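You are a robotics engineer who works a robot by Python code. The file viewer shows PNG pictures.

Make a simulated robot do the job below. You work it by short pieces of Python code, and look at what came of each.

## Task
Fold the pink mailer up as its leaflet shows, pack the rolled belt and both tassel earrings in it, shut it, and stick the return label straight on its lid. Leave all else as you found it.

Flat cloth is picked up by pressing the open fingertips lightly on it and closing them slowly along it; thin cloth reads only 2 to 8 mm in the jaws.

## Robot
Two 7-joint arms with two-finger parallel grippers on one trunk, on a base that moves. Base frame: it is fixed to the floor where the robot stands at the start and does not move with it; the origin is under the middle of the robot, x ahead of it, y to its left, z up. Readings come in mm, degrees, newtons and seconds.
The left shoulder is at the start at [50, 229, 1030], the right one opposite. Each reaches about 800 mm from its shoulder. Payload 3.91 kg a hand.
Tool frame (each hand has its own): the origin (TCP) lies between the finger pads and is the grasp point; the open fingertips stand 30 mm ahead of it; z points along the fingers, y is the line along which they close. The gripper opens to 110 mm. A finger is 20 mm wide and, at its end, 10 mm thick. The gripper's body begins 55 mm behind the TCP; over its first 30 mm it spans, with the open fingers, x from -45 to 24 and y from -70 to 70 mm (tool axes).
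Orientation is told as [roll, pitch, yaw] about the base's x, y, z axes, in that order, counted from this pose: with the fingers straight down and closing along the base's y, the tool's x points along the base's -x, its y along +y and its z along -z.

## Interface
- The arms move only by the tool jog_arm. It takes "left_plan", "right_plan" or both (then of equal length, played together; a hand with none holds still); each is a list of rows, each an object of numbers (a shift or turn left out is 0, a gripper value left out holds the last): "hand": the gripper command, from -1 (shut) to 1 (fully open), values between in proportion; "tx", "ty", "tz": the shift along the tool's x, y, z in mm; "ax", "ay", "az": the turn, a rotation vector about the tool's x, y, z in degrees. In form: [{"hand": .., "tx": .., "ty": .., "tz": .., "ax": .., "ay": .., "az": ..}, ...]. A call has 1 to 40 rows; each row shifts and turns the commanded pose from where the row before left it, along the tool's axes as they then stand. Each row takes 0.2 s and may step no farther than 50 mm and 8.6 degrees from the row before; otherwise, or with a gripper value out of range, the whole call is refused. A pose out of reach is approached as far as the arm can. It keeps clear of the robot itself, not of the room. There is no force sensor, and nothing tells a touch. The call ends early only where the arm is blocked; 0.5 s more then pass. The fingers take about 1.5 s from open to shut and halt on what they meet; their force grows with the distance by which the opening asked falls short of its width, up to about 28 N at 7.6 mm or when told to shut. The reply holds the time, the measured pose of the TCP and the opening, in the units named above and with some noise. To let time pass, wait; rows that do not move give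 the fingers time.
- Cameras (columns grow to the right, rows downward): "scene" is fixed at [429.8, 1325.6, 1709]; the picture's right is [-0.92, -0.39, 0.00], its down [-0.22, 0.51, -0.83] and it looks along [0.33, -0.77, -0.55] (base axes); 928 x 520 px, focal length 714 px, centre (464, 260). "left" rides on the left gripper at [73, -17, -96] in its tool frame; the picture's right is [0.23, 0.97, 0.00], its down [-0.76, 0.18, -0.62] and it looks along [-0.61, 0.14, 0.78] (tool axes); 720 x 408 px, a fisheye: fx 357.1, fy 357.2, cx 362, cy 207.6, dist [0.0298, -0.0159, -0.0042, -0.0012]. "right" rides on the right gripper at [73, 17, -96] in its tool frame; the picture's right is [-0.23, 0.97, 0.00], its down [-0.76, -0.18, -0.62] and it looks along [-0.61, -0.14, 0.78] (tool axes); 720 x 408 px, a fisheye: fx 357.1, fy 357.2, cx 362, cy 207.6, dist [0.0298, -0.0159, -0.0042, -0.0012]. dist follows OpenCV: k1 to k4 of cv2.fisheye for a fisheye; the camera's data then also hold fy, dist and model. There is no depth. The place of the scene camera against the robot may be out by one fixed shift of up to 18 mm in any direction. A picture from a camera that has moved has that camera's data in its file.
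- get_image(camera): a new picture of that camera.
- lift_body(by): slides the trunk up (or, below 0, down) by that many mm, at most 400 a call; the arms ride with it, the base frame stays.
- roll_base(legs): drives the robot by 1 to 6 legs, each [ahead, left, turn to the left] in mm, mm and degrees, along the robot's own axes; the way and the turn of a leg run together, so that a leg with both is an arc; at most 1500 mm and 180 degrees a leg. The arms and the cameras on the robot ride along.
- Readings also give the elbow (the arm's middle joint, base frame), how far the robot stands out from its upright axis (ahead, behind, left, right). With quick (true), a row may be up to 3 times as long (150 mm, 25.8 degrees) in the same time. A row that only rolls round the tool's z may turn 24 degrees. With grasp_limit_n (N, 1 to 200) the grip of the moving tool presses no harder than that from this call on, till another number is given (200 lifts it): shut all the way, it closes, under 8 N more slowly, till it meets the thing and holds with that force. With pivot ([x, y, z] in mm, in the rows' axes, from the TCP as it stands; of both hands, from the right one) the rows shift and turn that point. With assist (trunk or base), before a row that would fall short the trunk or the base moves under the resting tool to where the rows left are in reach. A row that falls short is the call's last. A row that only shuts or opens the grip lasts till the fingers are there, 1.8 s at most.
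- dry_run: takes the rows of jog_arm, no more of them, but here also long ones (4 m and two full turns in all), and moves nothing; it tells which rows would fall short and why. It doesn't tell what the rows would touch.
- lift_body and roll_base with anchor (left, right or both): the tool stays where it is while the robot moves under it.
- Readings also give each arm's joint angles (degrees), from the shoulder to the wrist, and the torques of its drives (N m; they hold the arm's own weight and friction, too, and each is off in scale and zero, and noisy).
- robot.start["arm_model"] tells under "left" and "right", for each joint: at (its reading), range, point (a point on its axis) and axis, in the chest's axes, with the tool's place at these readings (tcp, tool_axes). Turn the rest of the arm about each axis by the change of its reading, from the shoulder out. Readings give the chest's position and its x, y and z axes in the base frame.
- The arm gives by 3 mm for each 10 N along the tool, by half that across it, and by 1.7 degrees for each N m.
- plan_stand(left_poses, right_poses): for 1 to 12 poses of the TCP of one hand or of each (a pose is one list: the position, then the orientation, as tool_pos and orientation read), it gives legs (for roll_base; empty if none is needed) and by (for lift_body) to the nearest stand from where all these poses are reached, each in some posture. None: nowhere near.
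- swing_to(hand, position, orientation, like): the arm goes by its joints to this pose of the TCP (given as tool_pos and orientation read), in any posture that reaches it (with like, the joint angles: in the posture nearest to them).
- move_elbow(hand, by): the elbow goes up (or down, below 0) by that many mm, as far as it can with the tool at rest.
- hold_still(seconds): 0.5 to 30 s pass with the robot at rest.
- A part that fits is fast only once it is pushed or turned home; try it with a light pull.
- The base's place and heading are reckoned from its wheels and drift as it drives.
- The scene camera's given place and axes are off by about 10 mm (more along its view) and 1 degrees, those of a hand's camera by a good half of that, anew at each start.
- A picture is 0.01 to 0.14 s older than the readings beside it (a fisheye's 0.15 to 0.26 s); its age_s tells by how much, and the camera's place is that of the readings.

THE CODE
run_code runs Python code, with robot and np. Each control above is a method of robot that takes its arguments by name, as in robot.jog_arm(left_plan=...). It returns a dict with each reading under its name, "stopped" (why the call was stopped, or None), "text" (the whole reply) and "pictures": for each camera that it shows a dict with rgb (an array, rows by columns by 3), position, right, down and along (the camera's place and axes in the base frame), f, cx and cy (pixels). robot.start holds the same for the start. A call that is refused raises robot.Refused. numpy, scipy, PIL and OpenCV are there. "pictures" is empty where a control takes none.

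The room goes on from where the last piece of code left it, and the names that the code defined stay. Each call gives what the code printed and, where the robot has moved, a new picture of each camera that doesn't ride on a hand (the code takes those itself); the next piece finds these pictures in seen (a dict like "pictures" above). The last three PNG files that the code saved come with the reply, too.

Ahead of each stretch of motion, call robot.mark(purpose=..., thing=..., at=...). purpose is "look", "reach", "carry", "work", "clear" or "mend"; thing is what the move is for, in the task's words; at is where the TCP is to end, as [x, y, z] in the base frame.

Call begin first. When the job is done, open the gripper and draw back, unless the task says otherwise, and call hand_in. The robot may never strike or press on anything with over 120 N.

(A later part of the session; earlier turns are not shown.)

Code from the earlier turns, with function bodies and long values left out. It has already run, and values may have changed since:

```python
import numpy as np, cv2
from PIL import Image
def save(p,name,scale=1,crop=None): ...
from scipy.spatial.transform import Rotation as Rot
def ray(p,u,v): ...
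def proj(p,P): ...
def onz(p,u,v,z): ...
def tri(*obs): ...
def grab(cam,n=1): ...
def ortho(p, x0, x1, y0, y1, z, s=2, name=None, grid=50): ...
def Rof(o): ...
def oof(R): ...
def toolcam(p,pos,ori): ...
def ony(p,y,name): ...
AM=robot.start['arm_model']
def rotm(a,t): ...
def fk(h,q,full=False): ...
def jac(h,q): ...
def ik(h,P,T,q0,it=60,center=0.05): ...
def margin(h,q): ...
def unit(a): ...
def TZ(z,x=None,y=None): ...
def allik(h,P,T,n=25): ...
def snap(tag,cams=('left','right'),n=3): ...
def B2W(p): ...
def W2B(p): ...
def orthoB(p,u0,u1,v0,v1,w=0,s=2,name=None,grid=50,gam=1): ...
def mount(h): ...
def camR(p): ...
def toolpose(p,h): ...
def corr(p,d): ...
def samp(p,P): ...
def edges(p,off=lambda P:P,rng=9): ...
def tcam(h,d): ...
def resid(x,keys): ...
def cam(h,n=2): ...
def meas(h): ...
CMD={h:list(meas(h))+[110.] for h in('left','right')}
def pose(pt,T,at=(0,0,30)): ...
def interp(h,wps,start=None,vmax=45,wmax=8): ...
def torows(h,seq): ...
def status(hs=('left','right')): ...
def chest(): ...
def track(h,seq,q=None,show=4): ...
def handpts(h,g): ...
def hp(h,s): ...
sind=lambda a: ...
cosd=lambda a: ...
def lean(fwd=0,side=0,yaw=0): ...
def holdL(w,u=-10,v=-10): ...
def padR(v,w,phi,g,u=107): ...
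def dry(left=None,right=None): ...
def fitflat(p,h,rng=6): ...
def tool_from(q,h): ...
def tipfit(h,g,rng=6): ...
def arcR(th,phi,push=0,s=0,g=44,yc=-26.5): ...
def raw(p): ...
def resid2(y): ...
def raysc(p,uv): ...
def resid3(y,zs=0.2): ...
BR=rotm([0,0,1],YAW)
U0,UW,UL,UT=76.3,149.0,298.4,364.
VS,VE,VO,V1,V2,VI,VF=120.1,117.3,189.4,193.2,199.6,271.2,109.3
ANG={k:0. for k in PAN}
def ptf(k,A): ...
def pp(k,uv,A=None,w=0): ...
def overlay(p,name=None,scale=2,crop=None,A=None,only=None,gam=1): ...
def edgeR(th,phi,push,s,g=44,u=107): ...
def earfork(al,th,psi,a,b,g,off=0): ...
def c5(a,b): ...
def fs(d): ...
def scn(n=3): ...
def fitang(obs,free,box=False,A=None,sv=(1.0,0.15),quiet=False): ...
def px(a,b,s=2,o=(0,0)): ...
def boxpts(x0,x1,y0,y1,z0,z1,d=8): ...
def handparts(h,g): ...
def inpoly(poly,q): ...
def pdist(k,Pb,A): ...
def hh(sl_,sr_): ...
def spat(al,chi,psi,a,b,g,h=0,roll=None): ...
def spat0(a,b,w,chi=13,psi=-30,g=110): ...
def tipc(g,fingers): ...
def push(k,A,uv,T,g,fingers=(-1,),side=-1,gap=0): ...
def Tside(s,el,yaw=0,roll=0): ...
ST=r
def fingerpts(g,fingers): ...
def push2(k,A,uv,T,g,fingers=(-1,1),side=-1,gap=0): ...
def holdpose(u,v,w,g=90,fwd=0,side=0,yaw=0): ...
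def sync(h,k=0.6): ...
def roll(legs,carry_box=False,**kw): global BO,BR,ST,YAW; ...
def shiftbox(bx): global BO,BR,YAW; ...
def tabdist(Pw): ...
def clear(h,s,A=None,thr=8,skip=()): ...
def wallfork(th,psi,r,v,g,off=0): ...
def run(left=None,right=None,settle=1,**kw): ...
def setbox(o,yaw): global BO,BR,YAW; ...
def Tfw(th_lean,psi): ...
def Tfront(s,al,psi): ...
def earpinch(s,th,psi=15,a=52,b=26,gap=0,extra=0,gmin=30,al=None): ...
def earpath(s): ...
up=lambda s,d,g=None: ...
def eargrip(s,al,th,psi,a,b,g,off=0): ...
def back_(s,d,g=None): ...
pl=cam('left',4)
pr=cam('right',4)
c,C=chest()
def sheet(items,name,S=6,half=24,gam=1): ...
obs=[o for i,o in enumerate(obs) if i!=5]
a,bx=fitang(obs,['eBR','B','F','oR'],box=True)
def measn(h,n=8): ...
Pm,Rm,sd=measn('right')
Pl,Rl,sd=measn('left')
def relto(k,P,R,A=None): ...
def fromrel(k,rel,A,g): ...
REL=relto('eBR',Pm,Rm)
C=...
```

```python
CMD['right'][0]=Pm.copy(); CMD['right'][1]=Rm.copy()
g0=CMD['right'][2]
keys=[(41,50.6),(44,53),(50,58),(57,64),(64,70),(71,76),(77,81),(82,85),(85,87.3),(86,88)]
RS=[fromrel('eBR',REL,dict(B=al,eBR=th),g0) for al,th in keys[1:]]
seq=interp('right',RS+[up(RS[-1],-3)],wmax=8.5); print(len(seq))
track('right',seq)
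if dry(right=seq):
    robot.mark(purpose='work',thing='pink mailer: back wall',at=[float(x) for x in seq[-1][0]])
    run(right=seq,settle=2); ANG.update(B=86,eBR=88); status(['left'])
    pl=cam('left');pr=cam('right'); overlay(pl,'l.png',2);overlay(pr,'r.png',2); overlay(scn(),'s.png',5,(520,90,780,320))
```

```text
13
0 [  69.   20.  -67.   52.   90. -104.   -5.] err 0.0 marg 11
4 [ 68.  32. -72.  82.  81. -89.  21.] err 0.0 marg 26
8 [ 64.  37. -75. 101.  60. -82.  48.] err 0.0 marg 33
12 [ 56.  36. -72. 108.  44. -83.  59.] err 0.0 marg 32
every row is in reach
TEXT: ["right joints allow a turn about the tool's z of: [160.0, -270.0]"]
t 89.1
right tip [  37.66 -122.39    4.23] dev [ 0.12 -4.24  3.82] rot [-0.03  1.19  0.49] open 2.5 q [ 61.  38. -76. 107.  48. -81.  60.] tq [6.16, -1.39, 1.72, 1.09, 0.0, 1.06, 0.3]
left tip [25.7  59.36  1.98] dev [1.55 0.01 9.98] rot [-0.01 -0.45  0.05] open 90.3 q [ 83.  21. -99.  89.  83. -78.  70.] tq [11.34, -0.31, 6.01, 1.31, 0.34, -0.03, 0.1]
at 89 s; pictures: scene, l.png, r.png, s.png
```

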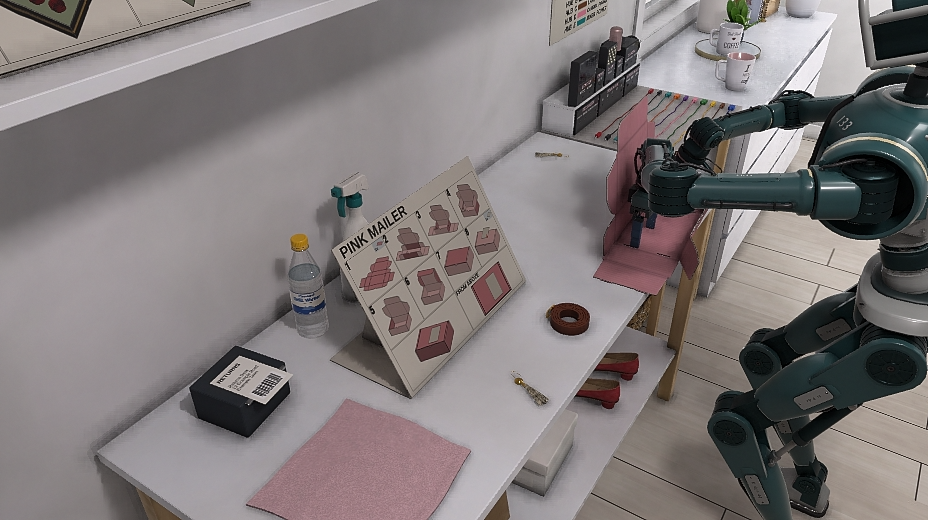

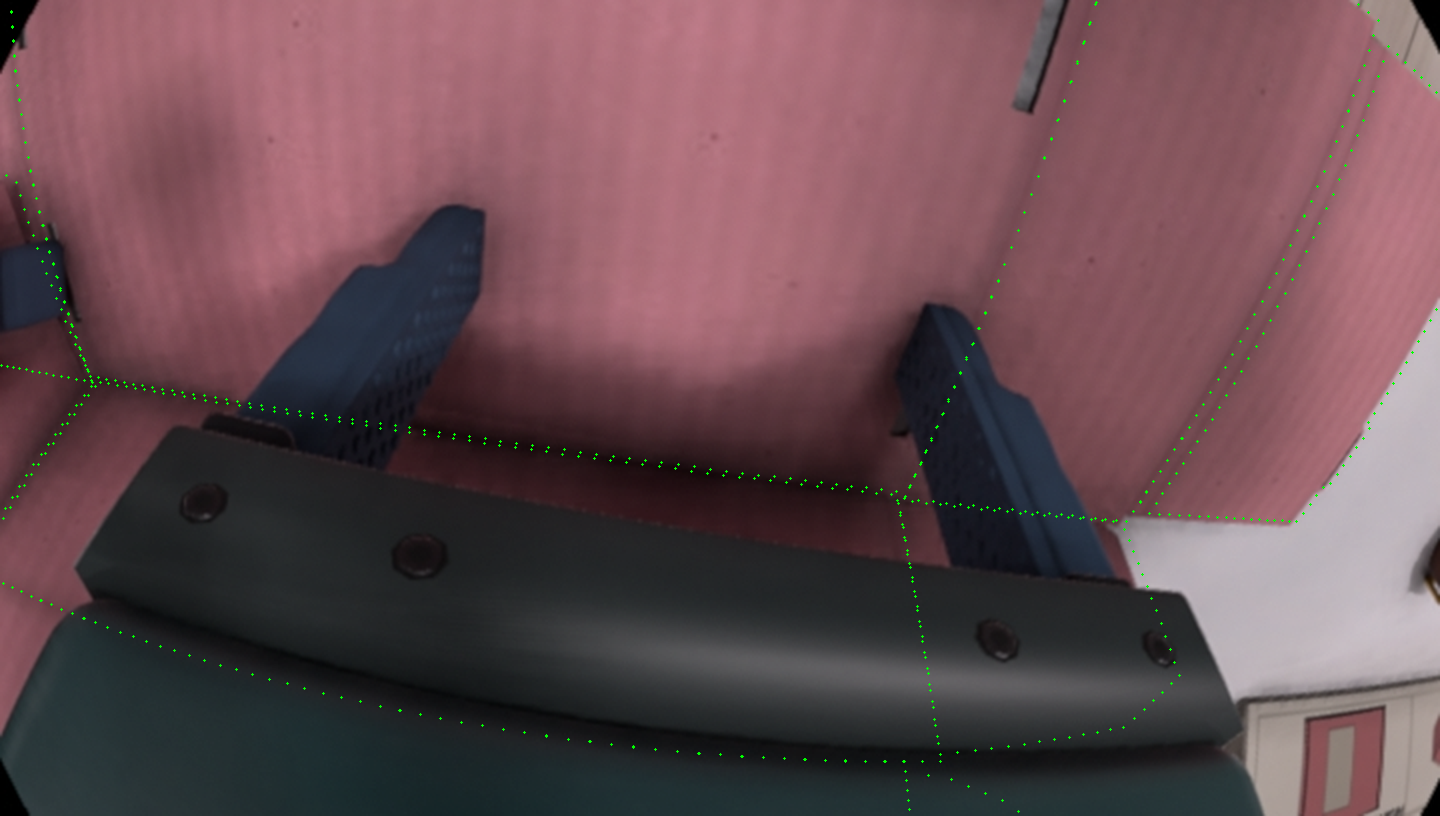

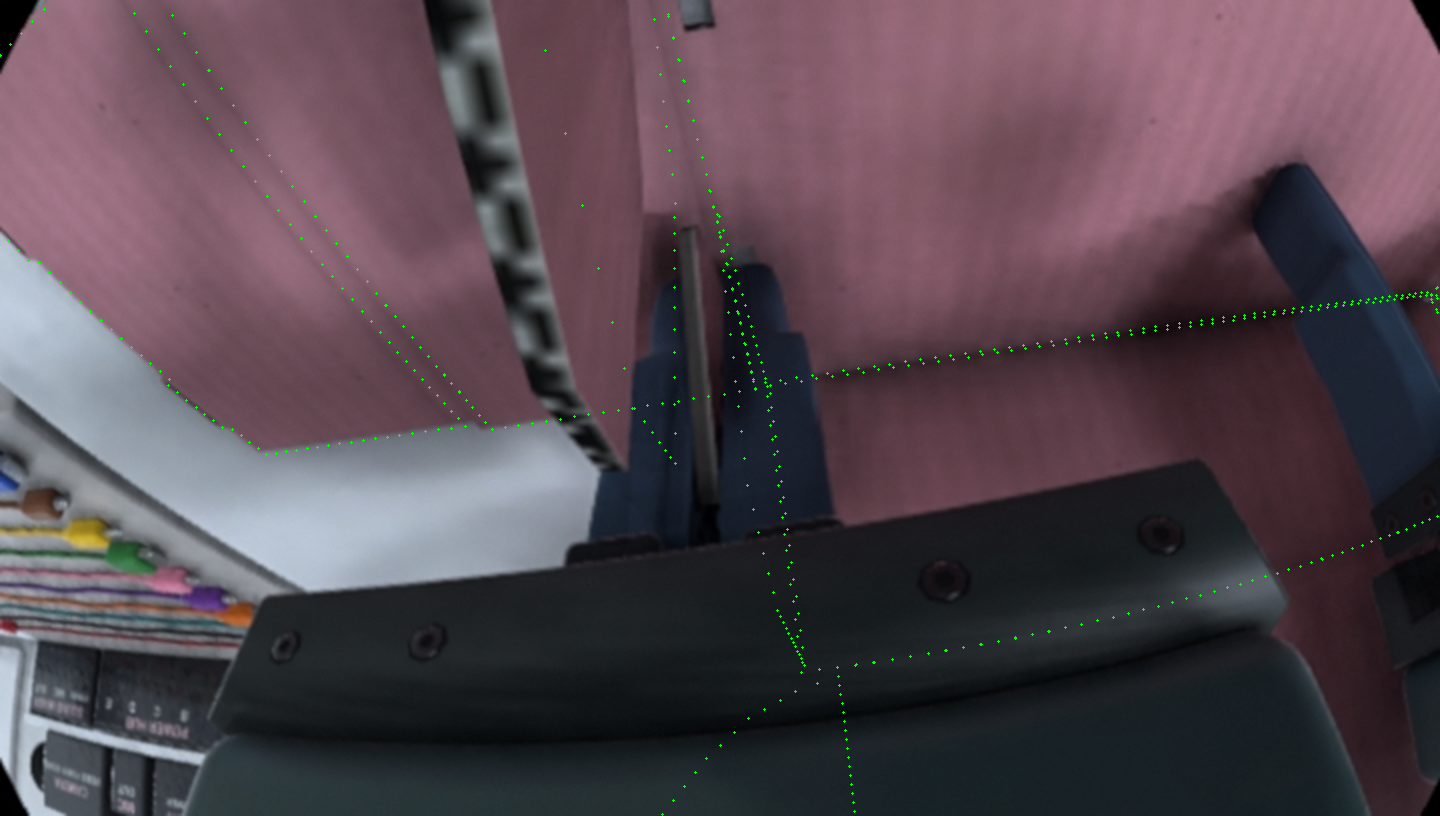

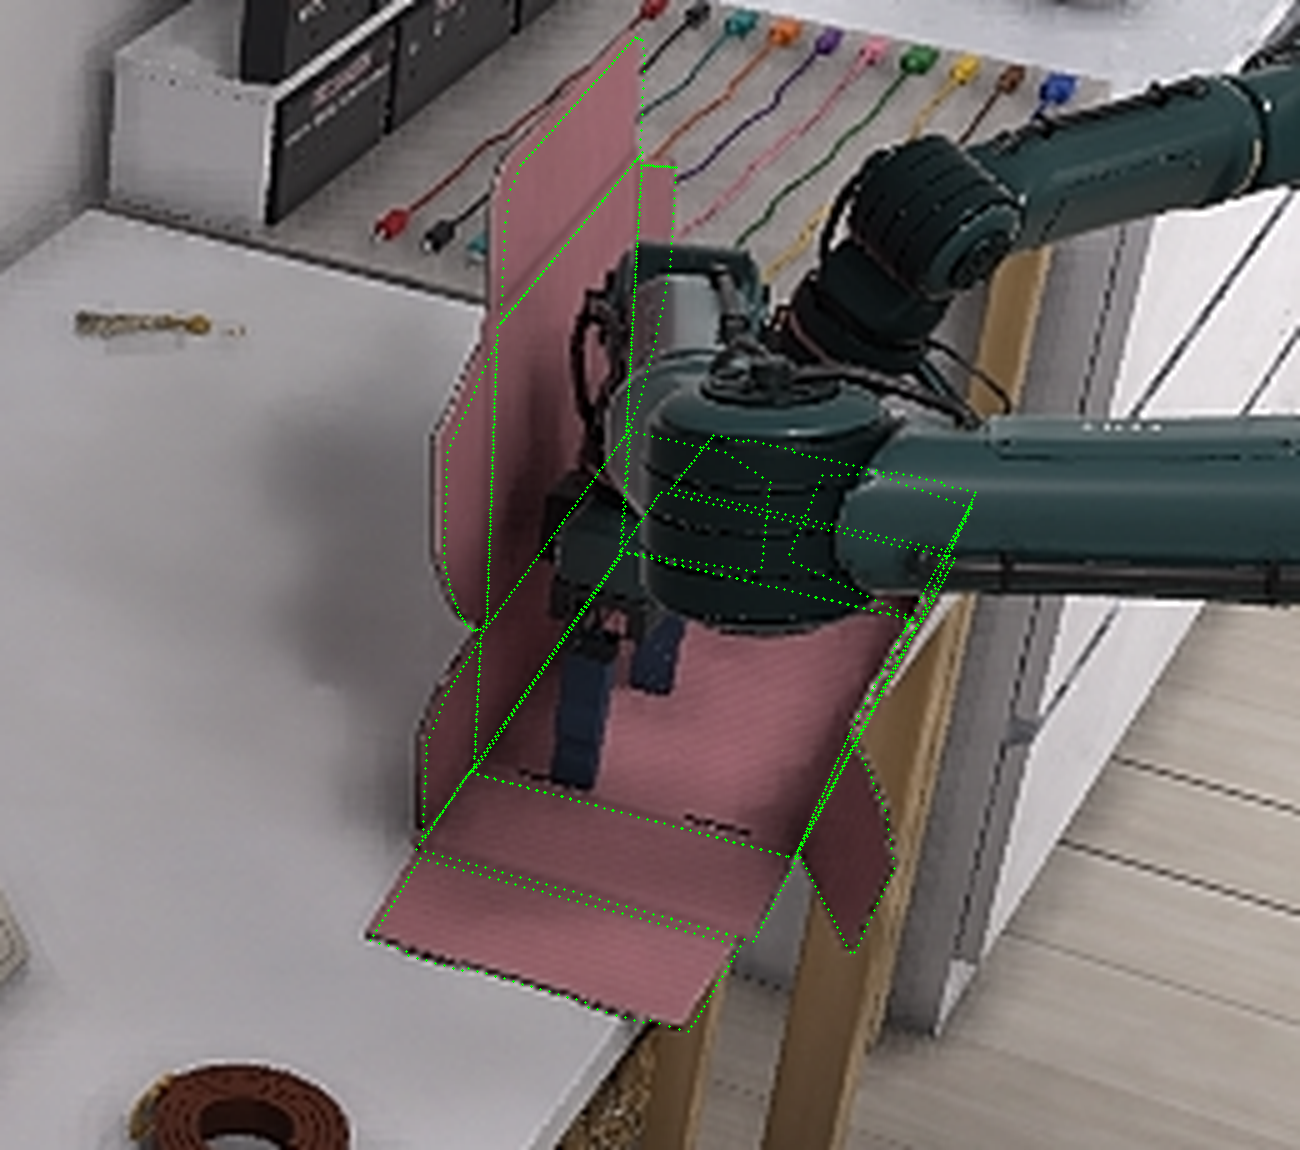

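```python
print(W2B(np.array(ST['right_tool_pos'])+Rof(ST['right_orientation'])@[0,0,30]))
obs=[(pr,'iR',(70.5,-271.2),px(263,452)),(pr,'oR',(77,-193.2),px(492,429)),(pr,'base',(-24,-113.5),px(698,26)),(pr,'base',(24,-113.5),px(745,247)),
(pl,'iL',(70.5,271.2),px(1293,525)),(pl,'base',(-24,113.5),px(1022,111)),(pl,'base',(24,-113.5),px(52,224)),(pl,'base',(56,-113.5),px(77,320)),(pl,'oL',(-77,193.2),px(1376,22)),(pr,'eBR',(81,-189.4,-0.8),px(688,228)),(pr,'eBR',(130,-189.4,-0.8),px(711,503))]
a,bx=fitang(obs,['eBR','B'],box=True)
sheet([(o[0],o[3]) for o in obs],'sh.png')
def trk(h,seq,dz=0,db=(0,0),q=None,show=4,quiet=False):
    c,C=chest(); c=c+[db[0],db[1],dz]; q=np.array(ST[h+'_joint angles']) if q is None else q; worst=(0,999)
    for i,s in enumerate(seq):
        q,e=ik(h,C.T@(s[0]-c),C.T@s[1],q,25); worst=(max(worst[0],round(e,1)),min(worst[1],round(margin(h,q))))
        if not quiet and(i%show==0 or i==len(seq)-1): print(i,q.round(),'err',round(e,1),'marg',round(margin(h,q)))
    return worst,q
def backear(s,th,a=None,b=40,gap=0,g=100):
    k='eB'+('L' if s>0 else 'R'); a=np.interp(th,[0,60,120,165],[61,58,52,50]) if a is None else a
    T=lean(np.interp(th,[0,40,100,160],[4,8,14,20]),-s*np.interp(th,[0,60,130],[14,8,0]))
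    return push2(k,{k:th},(U0+b,s*(VE+a)),T,g,(-s,),gap=gap)
ANG.update(B=85,lid=-1.5)
for th in(0,15,30,50,70,90,110,130,147,162):
    s=backear(1,th); print(th,W2B(s[0]+s[1]@[0,-55,30]),clear('left',s,dict(eBL=th),thr=15),hh(s,CMD['right']))
```

```text
[  36.91 -122.85    6.43]
{'eBR': (86.3, 0.4), 'B': (84.4, 0.4)} box [ 0.23 -2.14 -0.08] [0.96 0.92 0.2 ] 
res [-0.3  0.6 -3.4 -0.2  2.   3.7 -0.1 -1.1 -0.  -0.2 -0.3  0.3 -0.4 -0.7
  1.4  1.7  0.1 -0.6 -0.5 -2.1  0.3  0.5]
0 [ 94.81 177.33  37.98] f-/eBL 1, f+/table 11, body/fL 12 232
15 [ 79.21 178.54  39.31] f-/eBL 1, body/fL 11 229
30 [ 63.2  175.41  40.69] f-/eBL 1, body/fL 14 222
50 [ 43.9  164.39  42.34] f-/eBL 1 208
70 [ 30.19 146.19  43.51] f-/eBL 1 189
90 [ 25.   124.15  43.92] f-/eBL 1 166
110 [ 26.72 107.69  43.73] f-/eBL 0 146
130 [33.02 92.04 43.14] f-/eBL 0 127
147 [42.43 80.08 42.32] f-/eBL -0 115
162 [53.56 72.14 41.34] f-/eBL -0 107
at 89 s; pictures: sh.png
```

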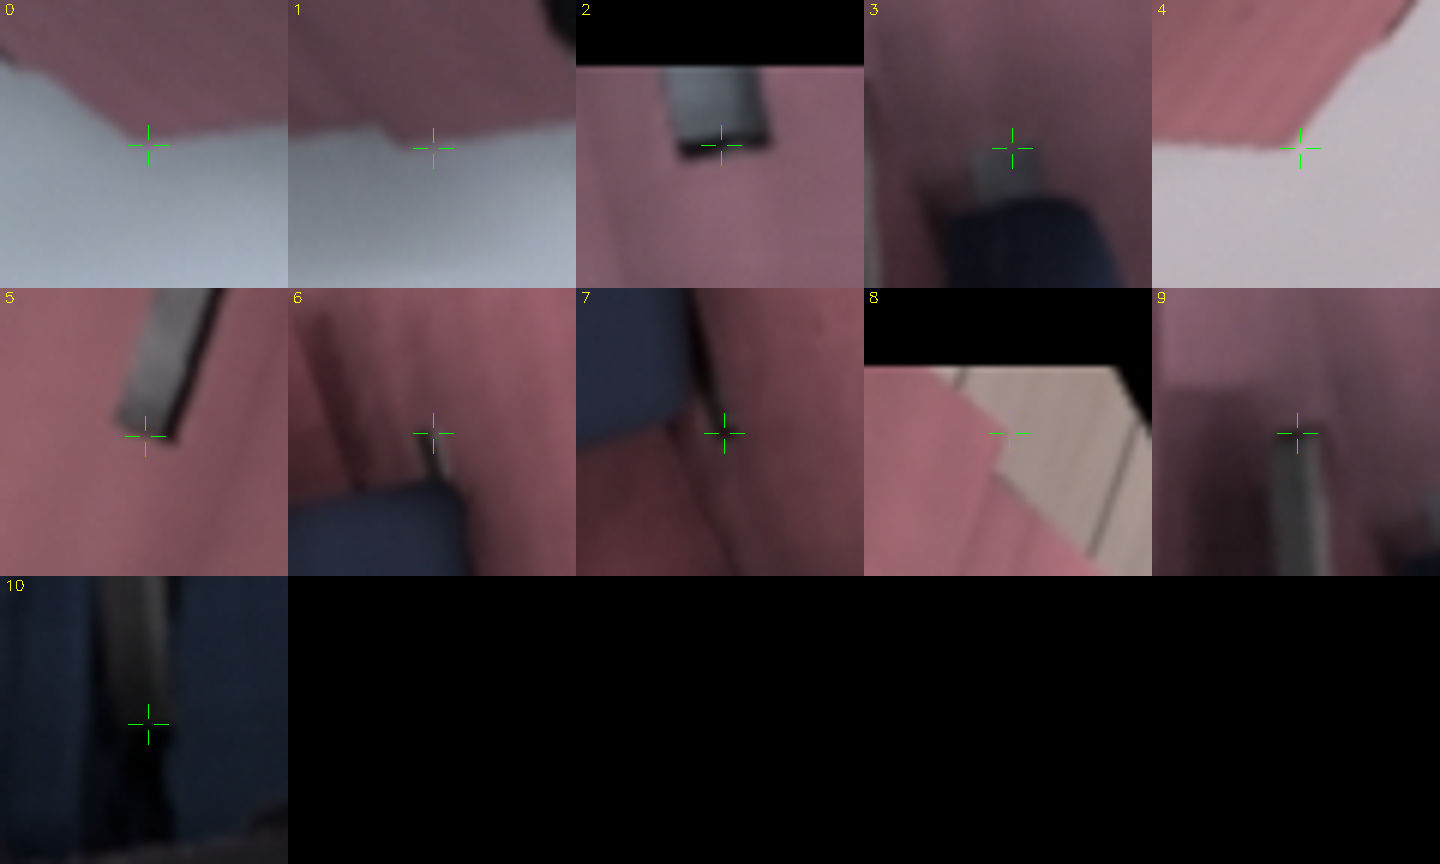

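```python
shiftbox([0.2,-2.0,-0.05]); ANG.update(B=84.5,eBR=87,lid=-1.2)
def fing(s,pt,T,g): return (*pose(pt,T,(0,-s*(g/2+4),30)),g)
def backroute(s):
    return [fing(s,(22,s*120,36),lean(6,-s*8),100),fing(s,(45,s*195,44),lean(5,-s*14),100),fing(s,(82,s*206,42),lean(4,-s*14),100),fing(s,(100,s*194,40),lean(4,-s*14),100),backear(s,0,gap=3,a=62)]
c0=[CMD['left'][0]+BR@[1.8,0,0],CMD['left'][1],CMD['left'][2]]
w0=(c0[0]+BR@[-2,5,22],c0[1],90)
sq=interp('left',[w0]+backroute(1),start=c0)
for s in sq: print(W2B(s[0]+s[1]@[0,-s[2]/2-4,30]).round(),clear('left',s,thr=13))
arc=[backear(1,th) for th in(20,40,60,80,100,120,138,152,162)]
print('back ear',trk('left',interp('left',[w0]+backroute(1)+arc,start=c0),show=3))
A1=dict(eBL=82)
EPL=earpath(1)
def sidepose(s,oa,ph,r,u,fwd,lam,g,gap=0):
    k='LR'[s<0]; A={'o'+k:oa,'s'+k:ph/2,'i'+k:ph/2}
    return push2('i'+k,A,(u,s*(199.6+r)),lean(fwd,-s*lam),g,(-s,),gap=gap)
route=interp('left',[arc[3],up(arc[3],60),up(EPL[0][1],70),EPL[0][1]]+[e[1] for e in EPL[1:]]+[e[1] for e in EPL[::-1][1:6]]+[up(EPL[5][1],60),fing(1,(-100,220,20),lean(48,0),60),fing(1,(-70,220,-22),lean(48,0),60),sidepose(1,45,14,22,-50,40,10,60),sidepose(1,90,25,25,-10,5,20,60),sidepose(1,90,90,50,0,0,20,58),sidepose(1,90,178,58,0,0,0,9)],start=arc[-1])
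q1=trk('left',interp('left',[w0]+backroute(1)+arc,start=c0),quiet=True)[1]
for dz in(0,60,100,130,150):
    print(dz,trk('left',route,dz,q=q1,quiet=True)[0],trk('right',[CMD['right']]*3,dz,quiet=True))
trk('left',route,130,q=q1,show=5)
```

```text
box [ 561.3 -232.3  800.4] -6.19
[20. 17. 14.] 
[21. 51. 21.] 
[21. 86. 28.] 
[ 22. 120.  36.] 
[ 33. 157.  40.] 
[ 45. 195.  44.] 
[ 82. 206.  42.] f-/eBL 10
[100. 194.  40.] f-/eBL 7
[ 98. 179.  37.] f-/eBL 4, f+/table 11, body/fL 13
0 [ 74.  23. -85.  91.  75. -89.  68.] err 0.0 marg 26
3 [ 65.  47. -73. 108.  71. -83.  63.] err 0.0 marg 32
6 [ 60.  52. -62.  91.  80. -81.  39.] err 0.0 marg 34
9 [ 60.  50. -64.  96.  76. -81.  46.] err 0.0 marg 34
12 [ 63.  50. -71. 113.  65. -84.  65.] err 0.0 marg 31
15 [ 69.  39. -78. 111.  57. -89.  74.] err 0.0 marg 26
17 [ 68.  36. -78. 108.  54. -89.  74.] err 0.0 marg 26
back ear ((0, 26), array([ 68.01,  35.67, -78.03, 108.1 ,  53.58, -88.77,  73.95]))
0 (np.float64(78.1), 0) ((0, 32), array([ 56.16,  36.02, -71.7 , 107.51,  43.97, -83.06,  58.96]))
60 (np.float64(6.5), 0) ((0, 36), array([ 44.38,  32.75, -66.06, 101.84,  34.58, -79.34,  53.79]))
100 (0, 3) ((0, 39), array([ 37.66,  29.93, -62.4 ,  96.85,  29.09, -75.77,  50.09]))
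130 (0, 7) ((0, 43), array([ 33.46,  27.58, -59.98,  92.47,  25.5 , -72.47,  47.44]))
150 (0, 10) ((0, 45), array([ 31.11,  25.93, -58.57,  89.22,  23.38, -69.99,  45.79]))
0 [ 46.  38. -71. 100.  42. -76.  64.] err 0.0 marg 39
5 [ 48.  49. -68. 115.  53. -79.  51.] err 0.0 marg 29
10 [ 39.  53. -68. 128.  46. -76.  21.] err 0.0 marg 16
15 [ 30.  54. -68. 137.  39. -77. -11.] err 0.0 marg 7
20 [ 25.  50. -61. 120.  42. -68. -26.] err 0.0 marg 24
25 [ 34.  35. -68. 112.  39. -74. -19.] err 0.0 marg 32
30 [ 34.  38. -68. 112.  41. -73. -21.] err 0.0 marg 32
35 [ 36.  50. -65. 125.  45. -72. -12.] err 0.0 marg 19
40 [  7.  57. -53. 131.  11. -59.  27.] err 0.0 marg 13
45 [-16.  53. -44. 128. -24. -58.  72.] err 0.0 marg 16
50 [-10.  53. -33. 129.   3. -57.  68.] err 0.0 marg 15
55 [ 41.  46. -59. 109.  64. -74.  58.] err 0.0 marg 35
60 [ 49.  27. -74.  89.  54. -85.  63.] err 0.0 marg 30
at 89 s; pictures: none, as the robot has not moved
```

```python
CMD['left'][0]=c0[0].copy()
a=interp('left',[w0]+backroute(1))
b=interp('left',[backear(1,th) for th in(12,28,45,62,80)],start=a[-1])
rr=[up(CMD['right'],-2)]
robot.mark(purpose='work',thing='pink mailer: back left ear',at=[float(x) for x in b[-1][0]])
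run(left=a+b,right=rr,settle=2); ANG['eBL']=80
pl=cam('left');pr=cam('right'); overlay(pl,'l.png',2);overlay(pr,'r.png',2); overlay(scn(),'s.png',5,(520,90,780,320))
print(W2B(np.array(ST['left_tool_pos'])+Rof(ST['left_orientation'])@[0,0,30]),W2B(CMD['left'][0]+CMD['left'][1]@[0,0,30]))
```

```text
TEXT: ["left joints allow a turn about the tool's z of: [240.0, -100.0]", "right joints allow a turn about the tool's z of: [160.0, -270.0]"]
t 92.8
left tip [ 27.21 189.38  48.01] dev [ 0.22 -0.81  9.22] rot [-0.01 -0.2   0.06] open 99.6 q [ 87.  51. -98. 114.  74. -72.  71.] tq [10.11, 0.06, 7.27, 1.06, 0.19, 0.24, 0.01]
right tip [  38.12 -120.22    5.17] dev [ 0.64 -4.12  6.74] rot [-0.05  1.12  0.66] open 2.5 q [ 61.  38. -76. 108.  48. -81.  60.] tq [5.48, -0.8, 0.96, 1.05, 0.26, 0.58, 0.31]
[ 26.28 189.32  49.64] [ 26.89 190.18  38.77]
at 93 s; pictures: scene, l.png, r.png, s.png
```

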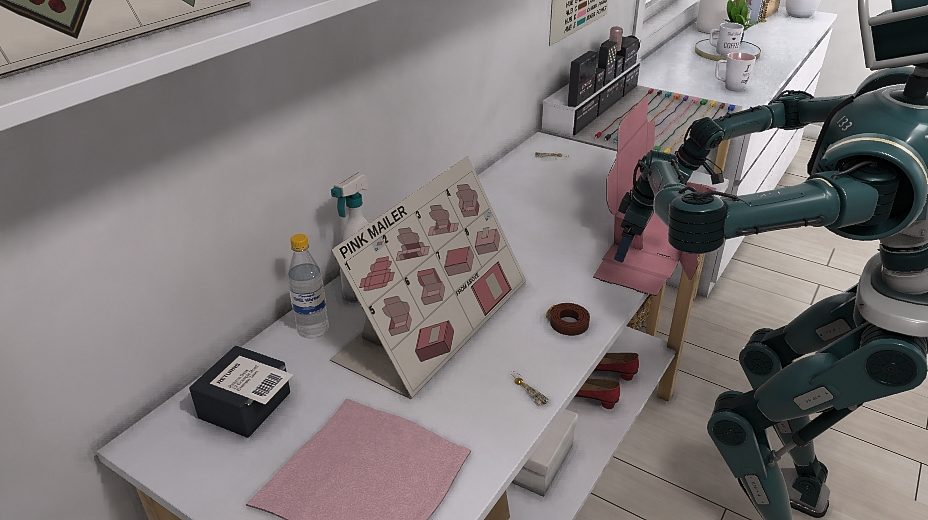

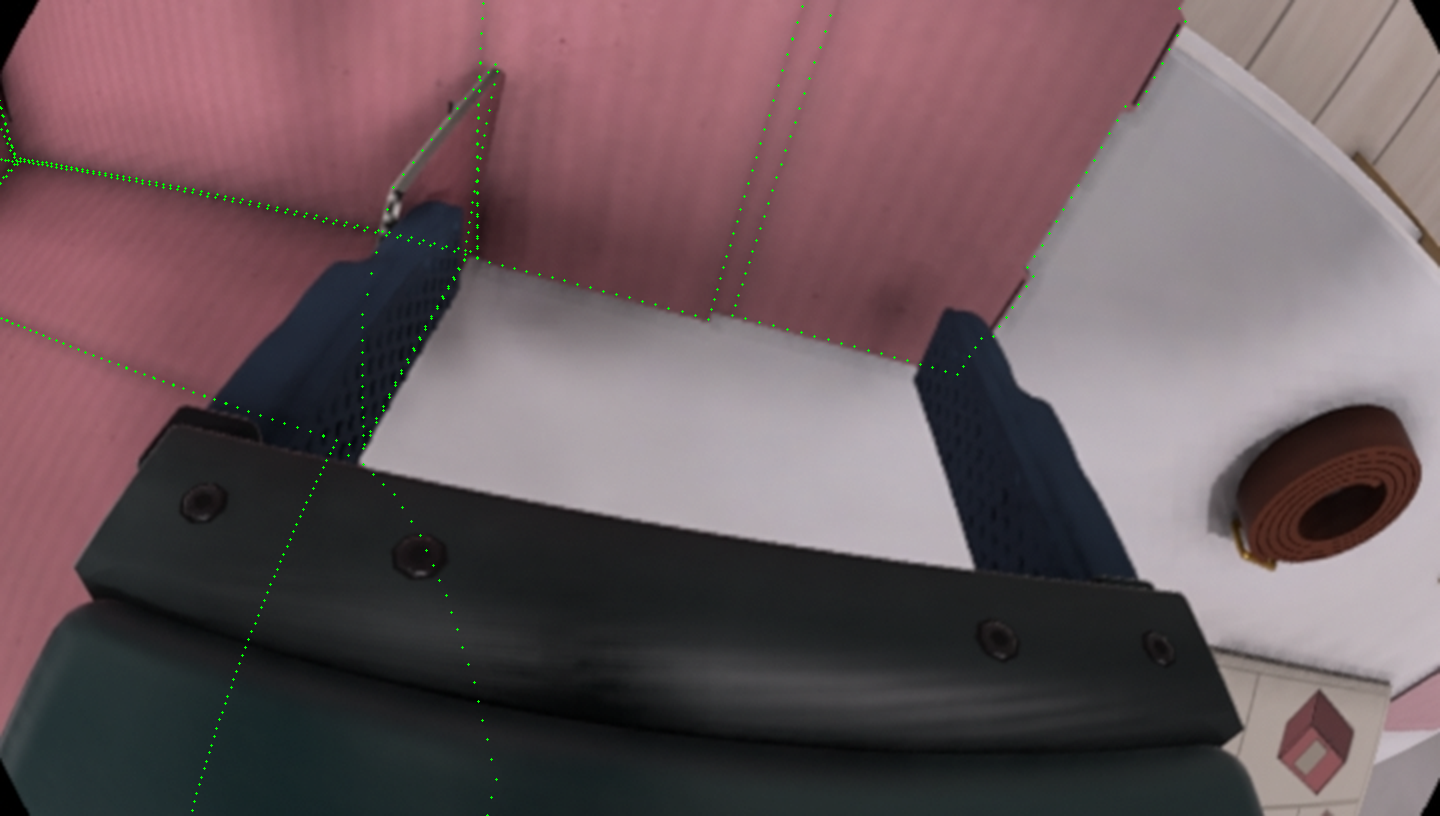

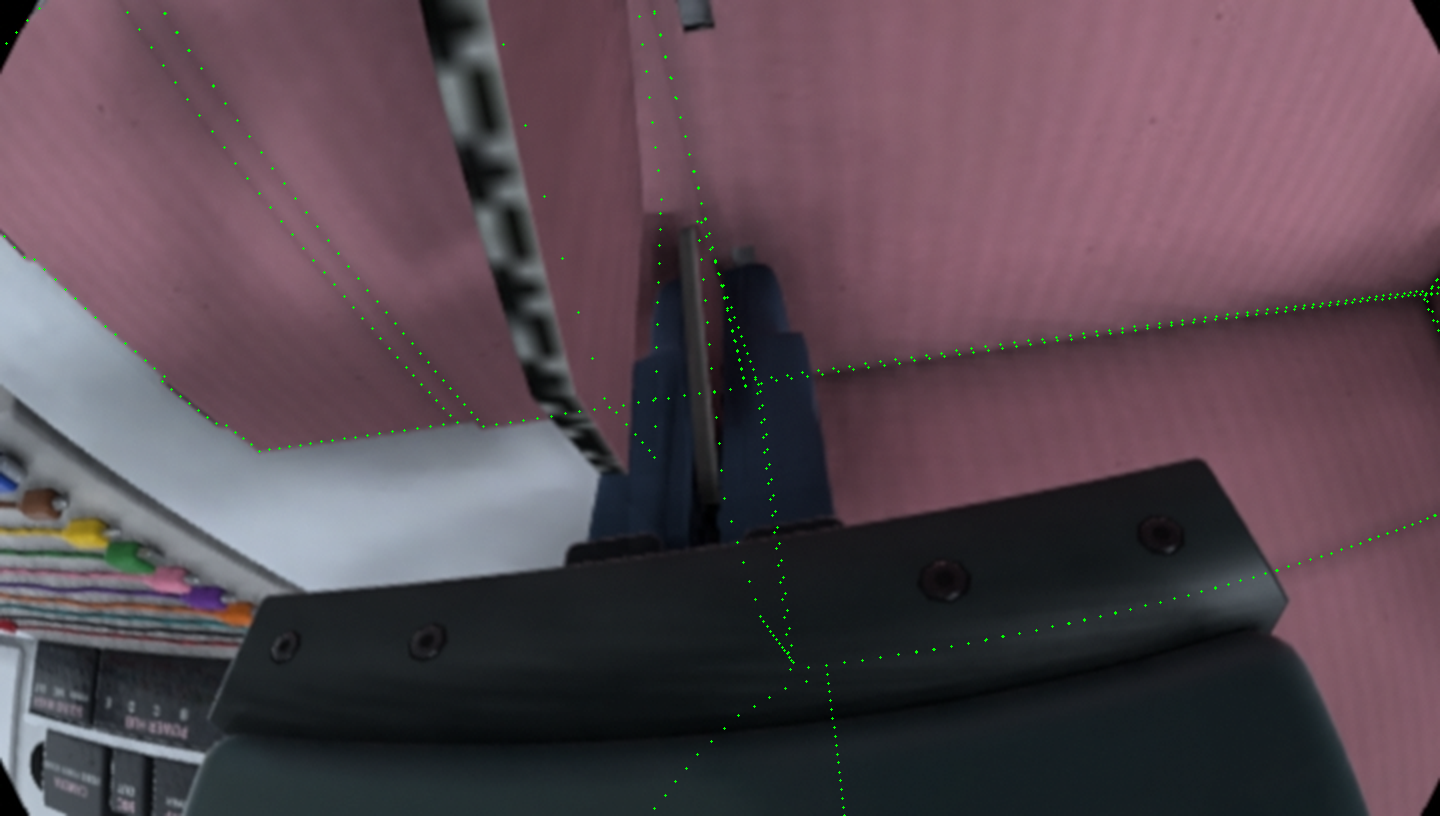

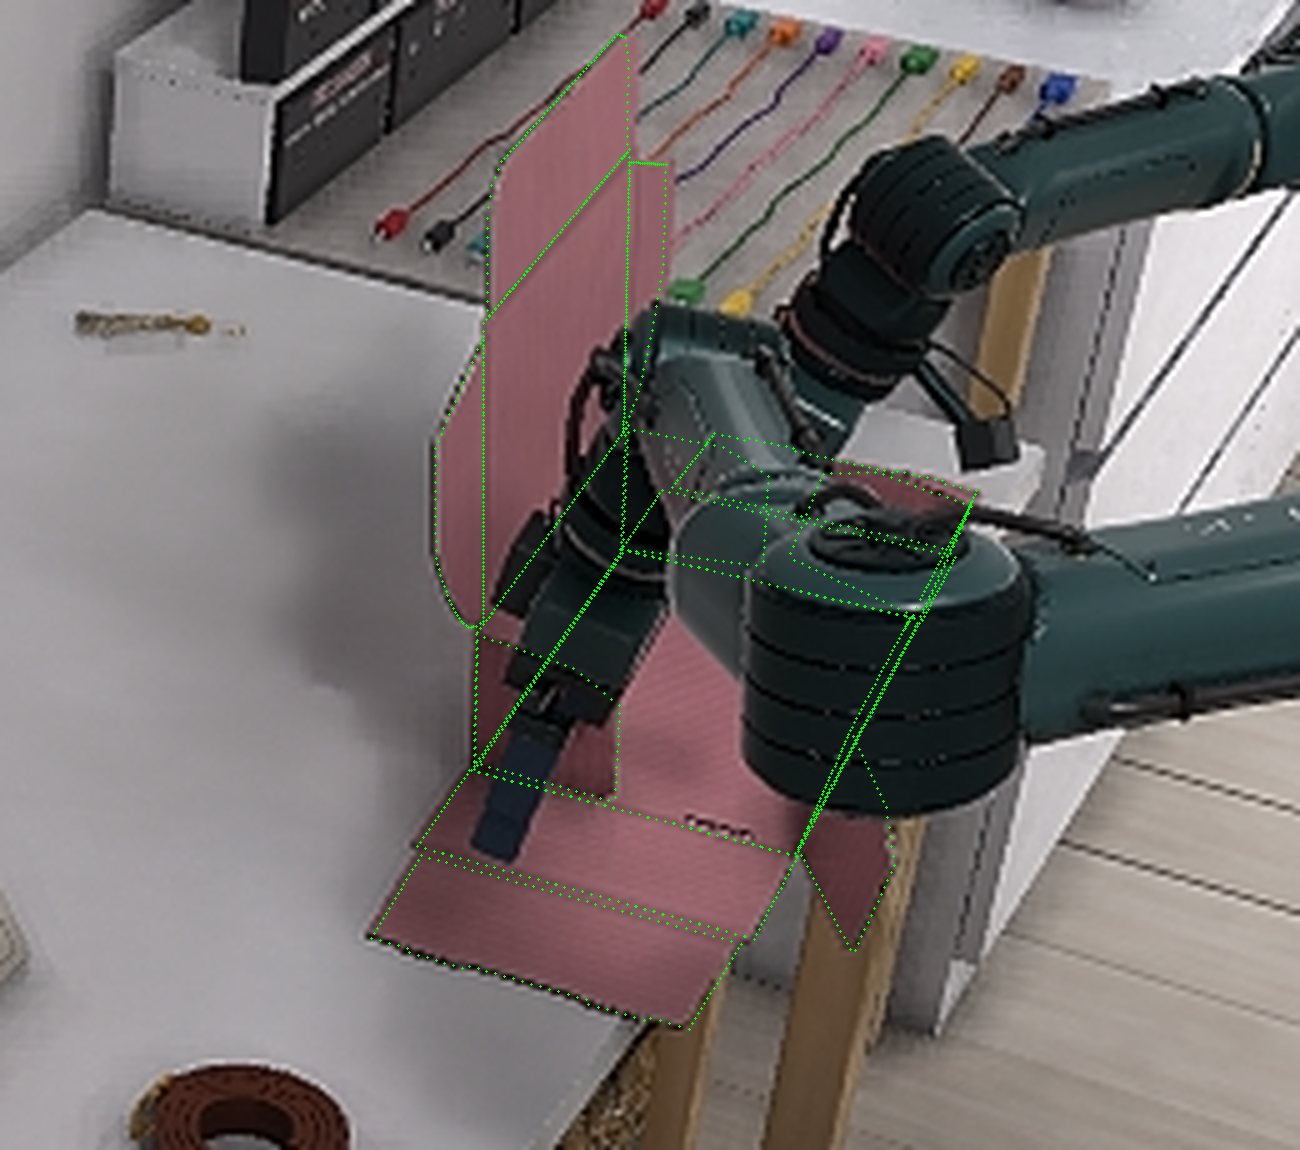

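```python
CMD['left'][0]=CMD['left'][0]+BR@[-0.2,-0.8,10.0]
a=interp('left',[backear(1,th) for th in(98,116,133,147,157,162,162,150,130,110,92,78)]+[up(backear(1,70),15)])
for s in a[::3]: print(clear('left',s,thr=10,skip=('eBL',)))
robot.mark(purpose='work',thing='pink mailer: back left ear',at=[float(x) for x in backear(1,162)[0]])
run(left=a,settle=2); ANG['eBL']=82
pl=cam('left');pr=cam('right'); overlay(pl,'l.png',2);overlay(pr,'r.png',2); overlay(scn(),'s.png',5,(520,90,780,320))
```

```text
TEXT: ["left joints allow a turn about the tool's z of: [240.0, -110.0]"]
t 96.5
left tip [ 30.48 201.64  50.43] dev [-0.39  0.72 -1.96] rot [ 0.2  -0.54  0.16] open 99.7 q [ 86.  53. -96. 112.  76. -71.  67.] tq [9.14, 0.57, 6.87, 0.99, 0.06, 0.12, 0.0]
at 97 s; pictures: scene, l.png, r.png, s.png
```

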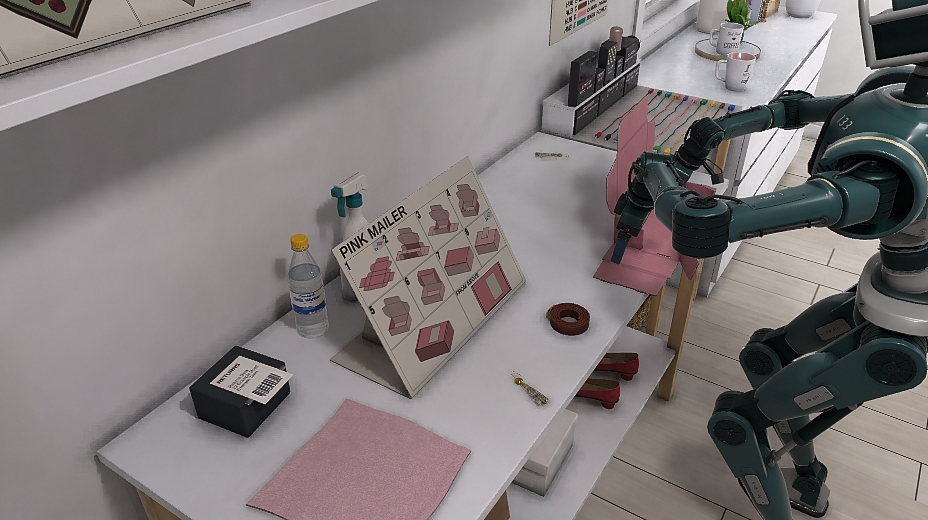

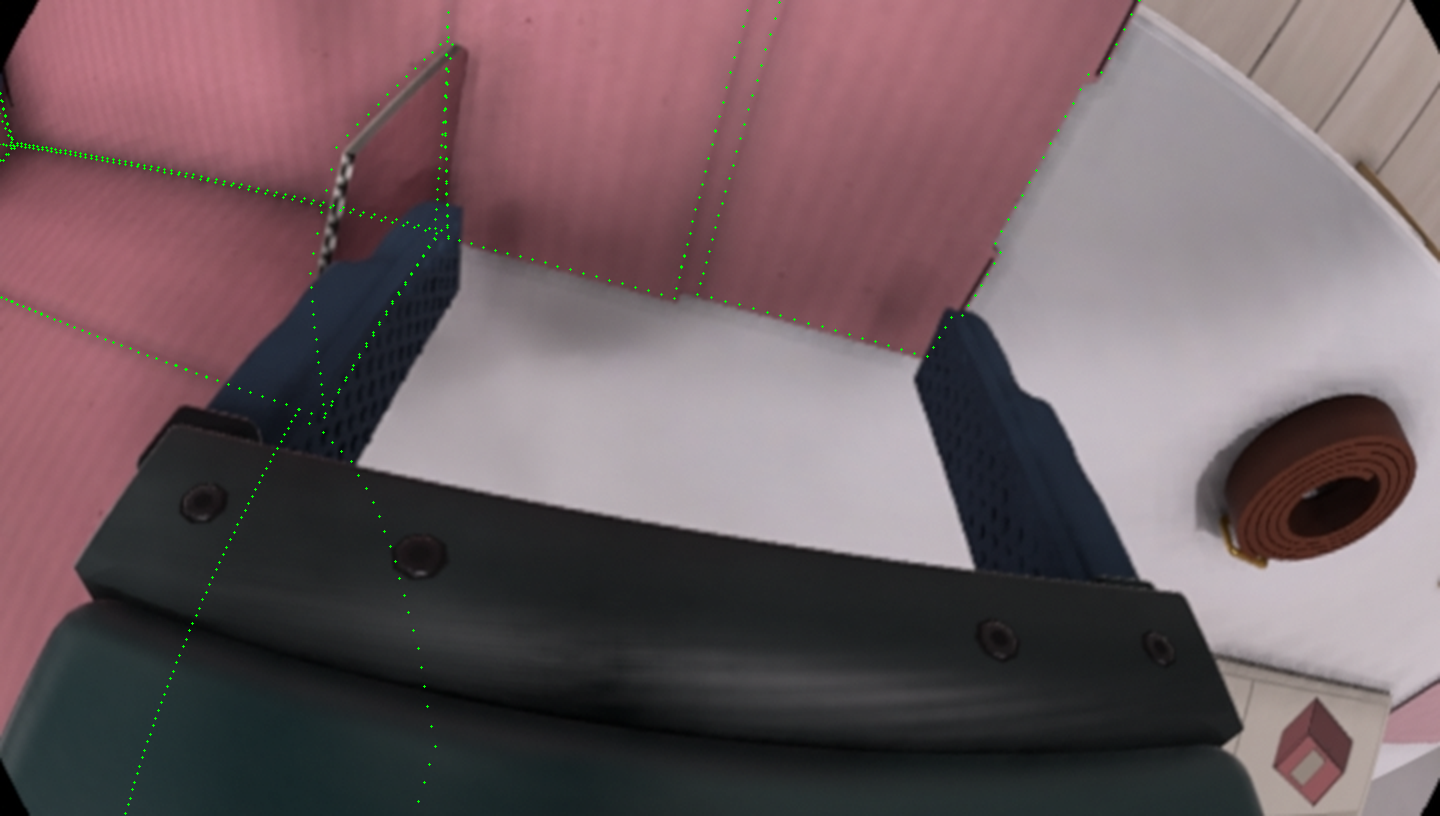

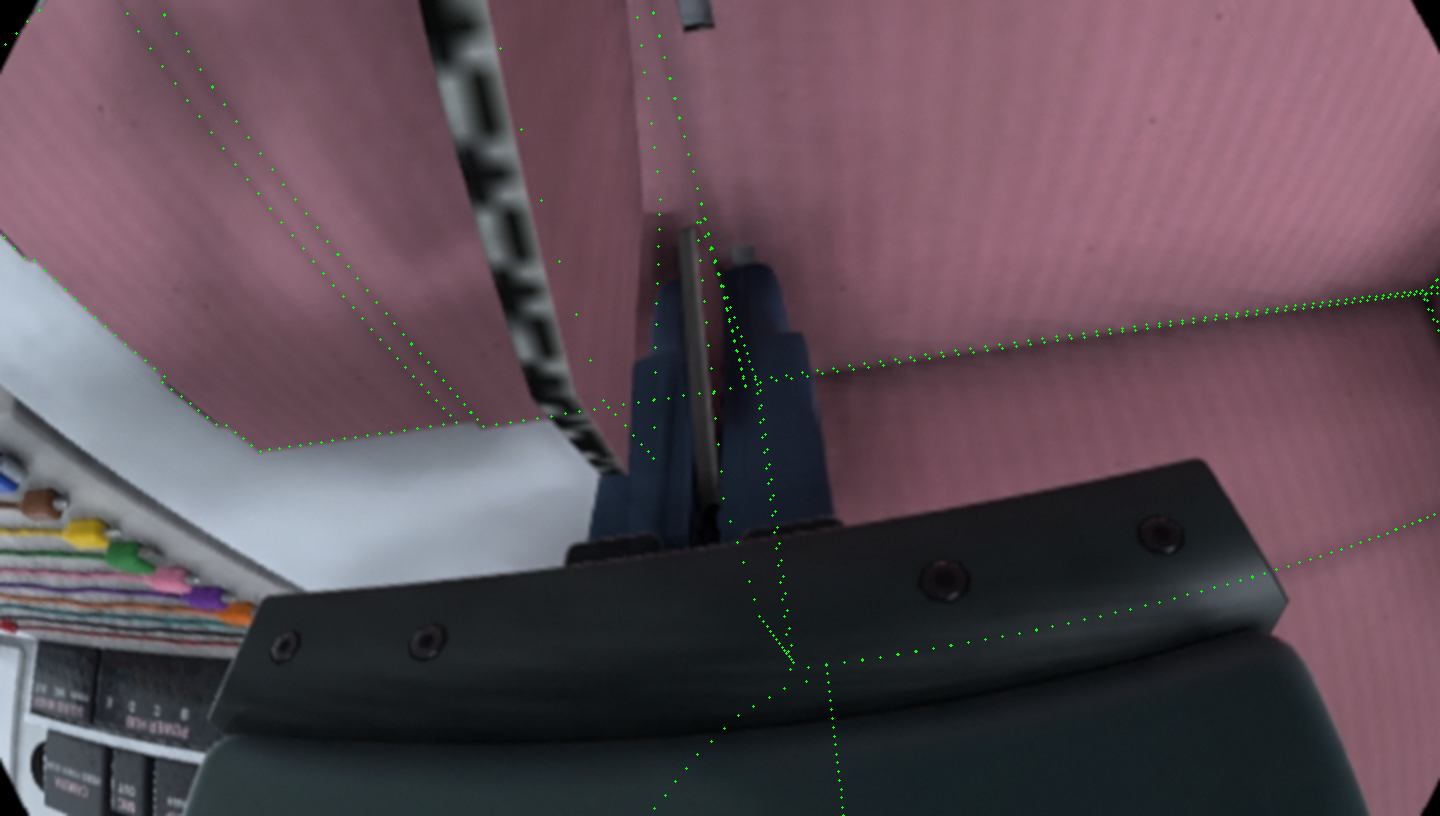

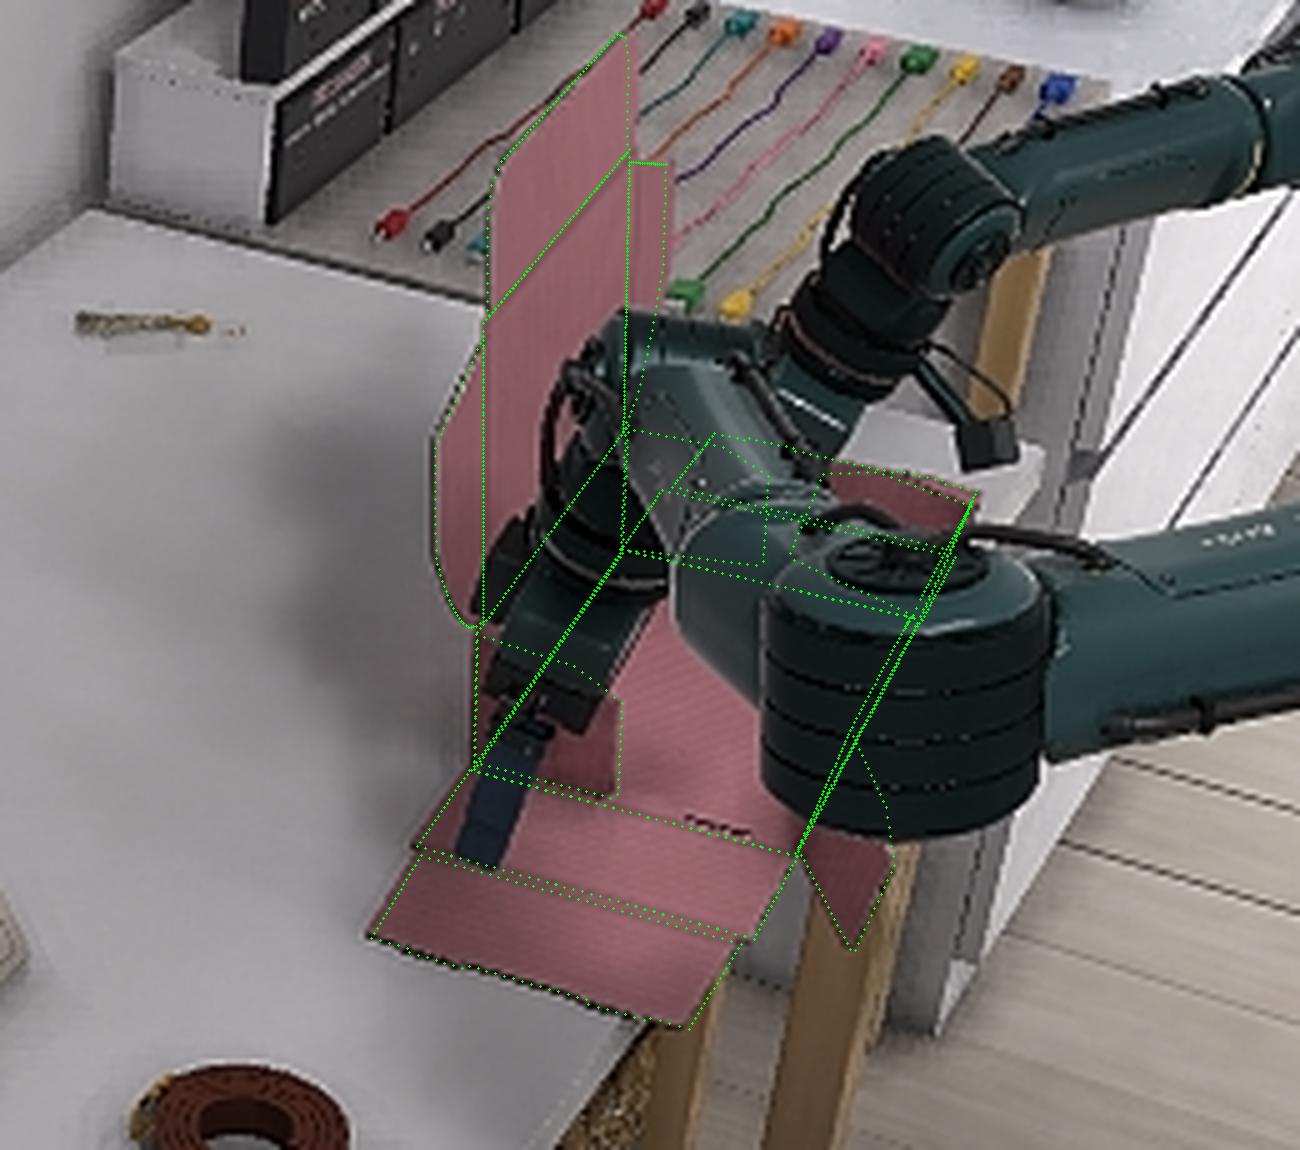

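```python
def lift(by,anchor=None):
    global ST
    z0=ST['chest position'][2]; r=robot.lift_body(by=by,**({'anchor':anchor} if anchor else {})); ST=r; dz=r['chest position'][2]-z0
    print(r['stopped'],'dz',dz,'t',r['time_s'])
    for h in CMD:
        if anchor not in(h,'both'): CMD[h][0]=CMD[h][0]+[0,0,dz]
    status(); return r
def tipST(h): return W2B(np.array(ST[h+'_tool_pos'])+Rof(ST[h+'_orientation'])@[0,0,30])
def tipCMD(h): return W2B(CMD[h][0]+CMD[h][1]@[0,0,30])
ANG['eBL']=80.5
robot.mark(purpose='reach',thing='pink mailer: front left ear',at=[float(x) for x in EPL[0][1][0]])
lift(135,'right')
for h in CMD: print(h,tipST(h),tipCMD(h))
pl=cam('left');pr=cam('right'); overlay(pl,'l.png',2);overlay(pr,'r.png',2); ps=scn(); overlay(ps,'s.png',5,(520,90,780,320))
```

```text
None dz 134.20000000000005 t 99.2
left tip [ 29.92 202.64 184.73] dev [-0.89  1.76 -1.85] rot [ 0.14 -0.42  0.07] open 99.7 q [ 87.  53. -98. 112.  76. -70.  67.] tq [10.07, 1.35, 6.86, 0.92, 0.16, 0.04, 0.04]
right tip [  38.58 -119.31    5.48] dev [ 1.01 -3.16  7.02] rot [-0.12  0.92  0.55] open 2.4 q [ 50.  33. -83.  92.  36. -64.  60.] tq [5.31, -0.82, 1.02, 1.69, 0.19, 0.78, 0.29]
left [ 30.46 203.19 186.31] [ 30.58 200.8  186.54]
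right [  37.9  -120.67    5.71] [  38.02 -116.2    -1.35]
at 99 s; pictures: scene, l.png, r.png, s.png
```

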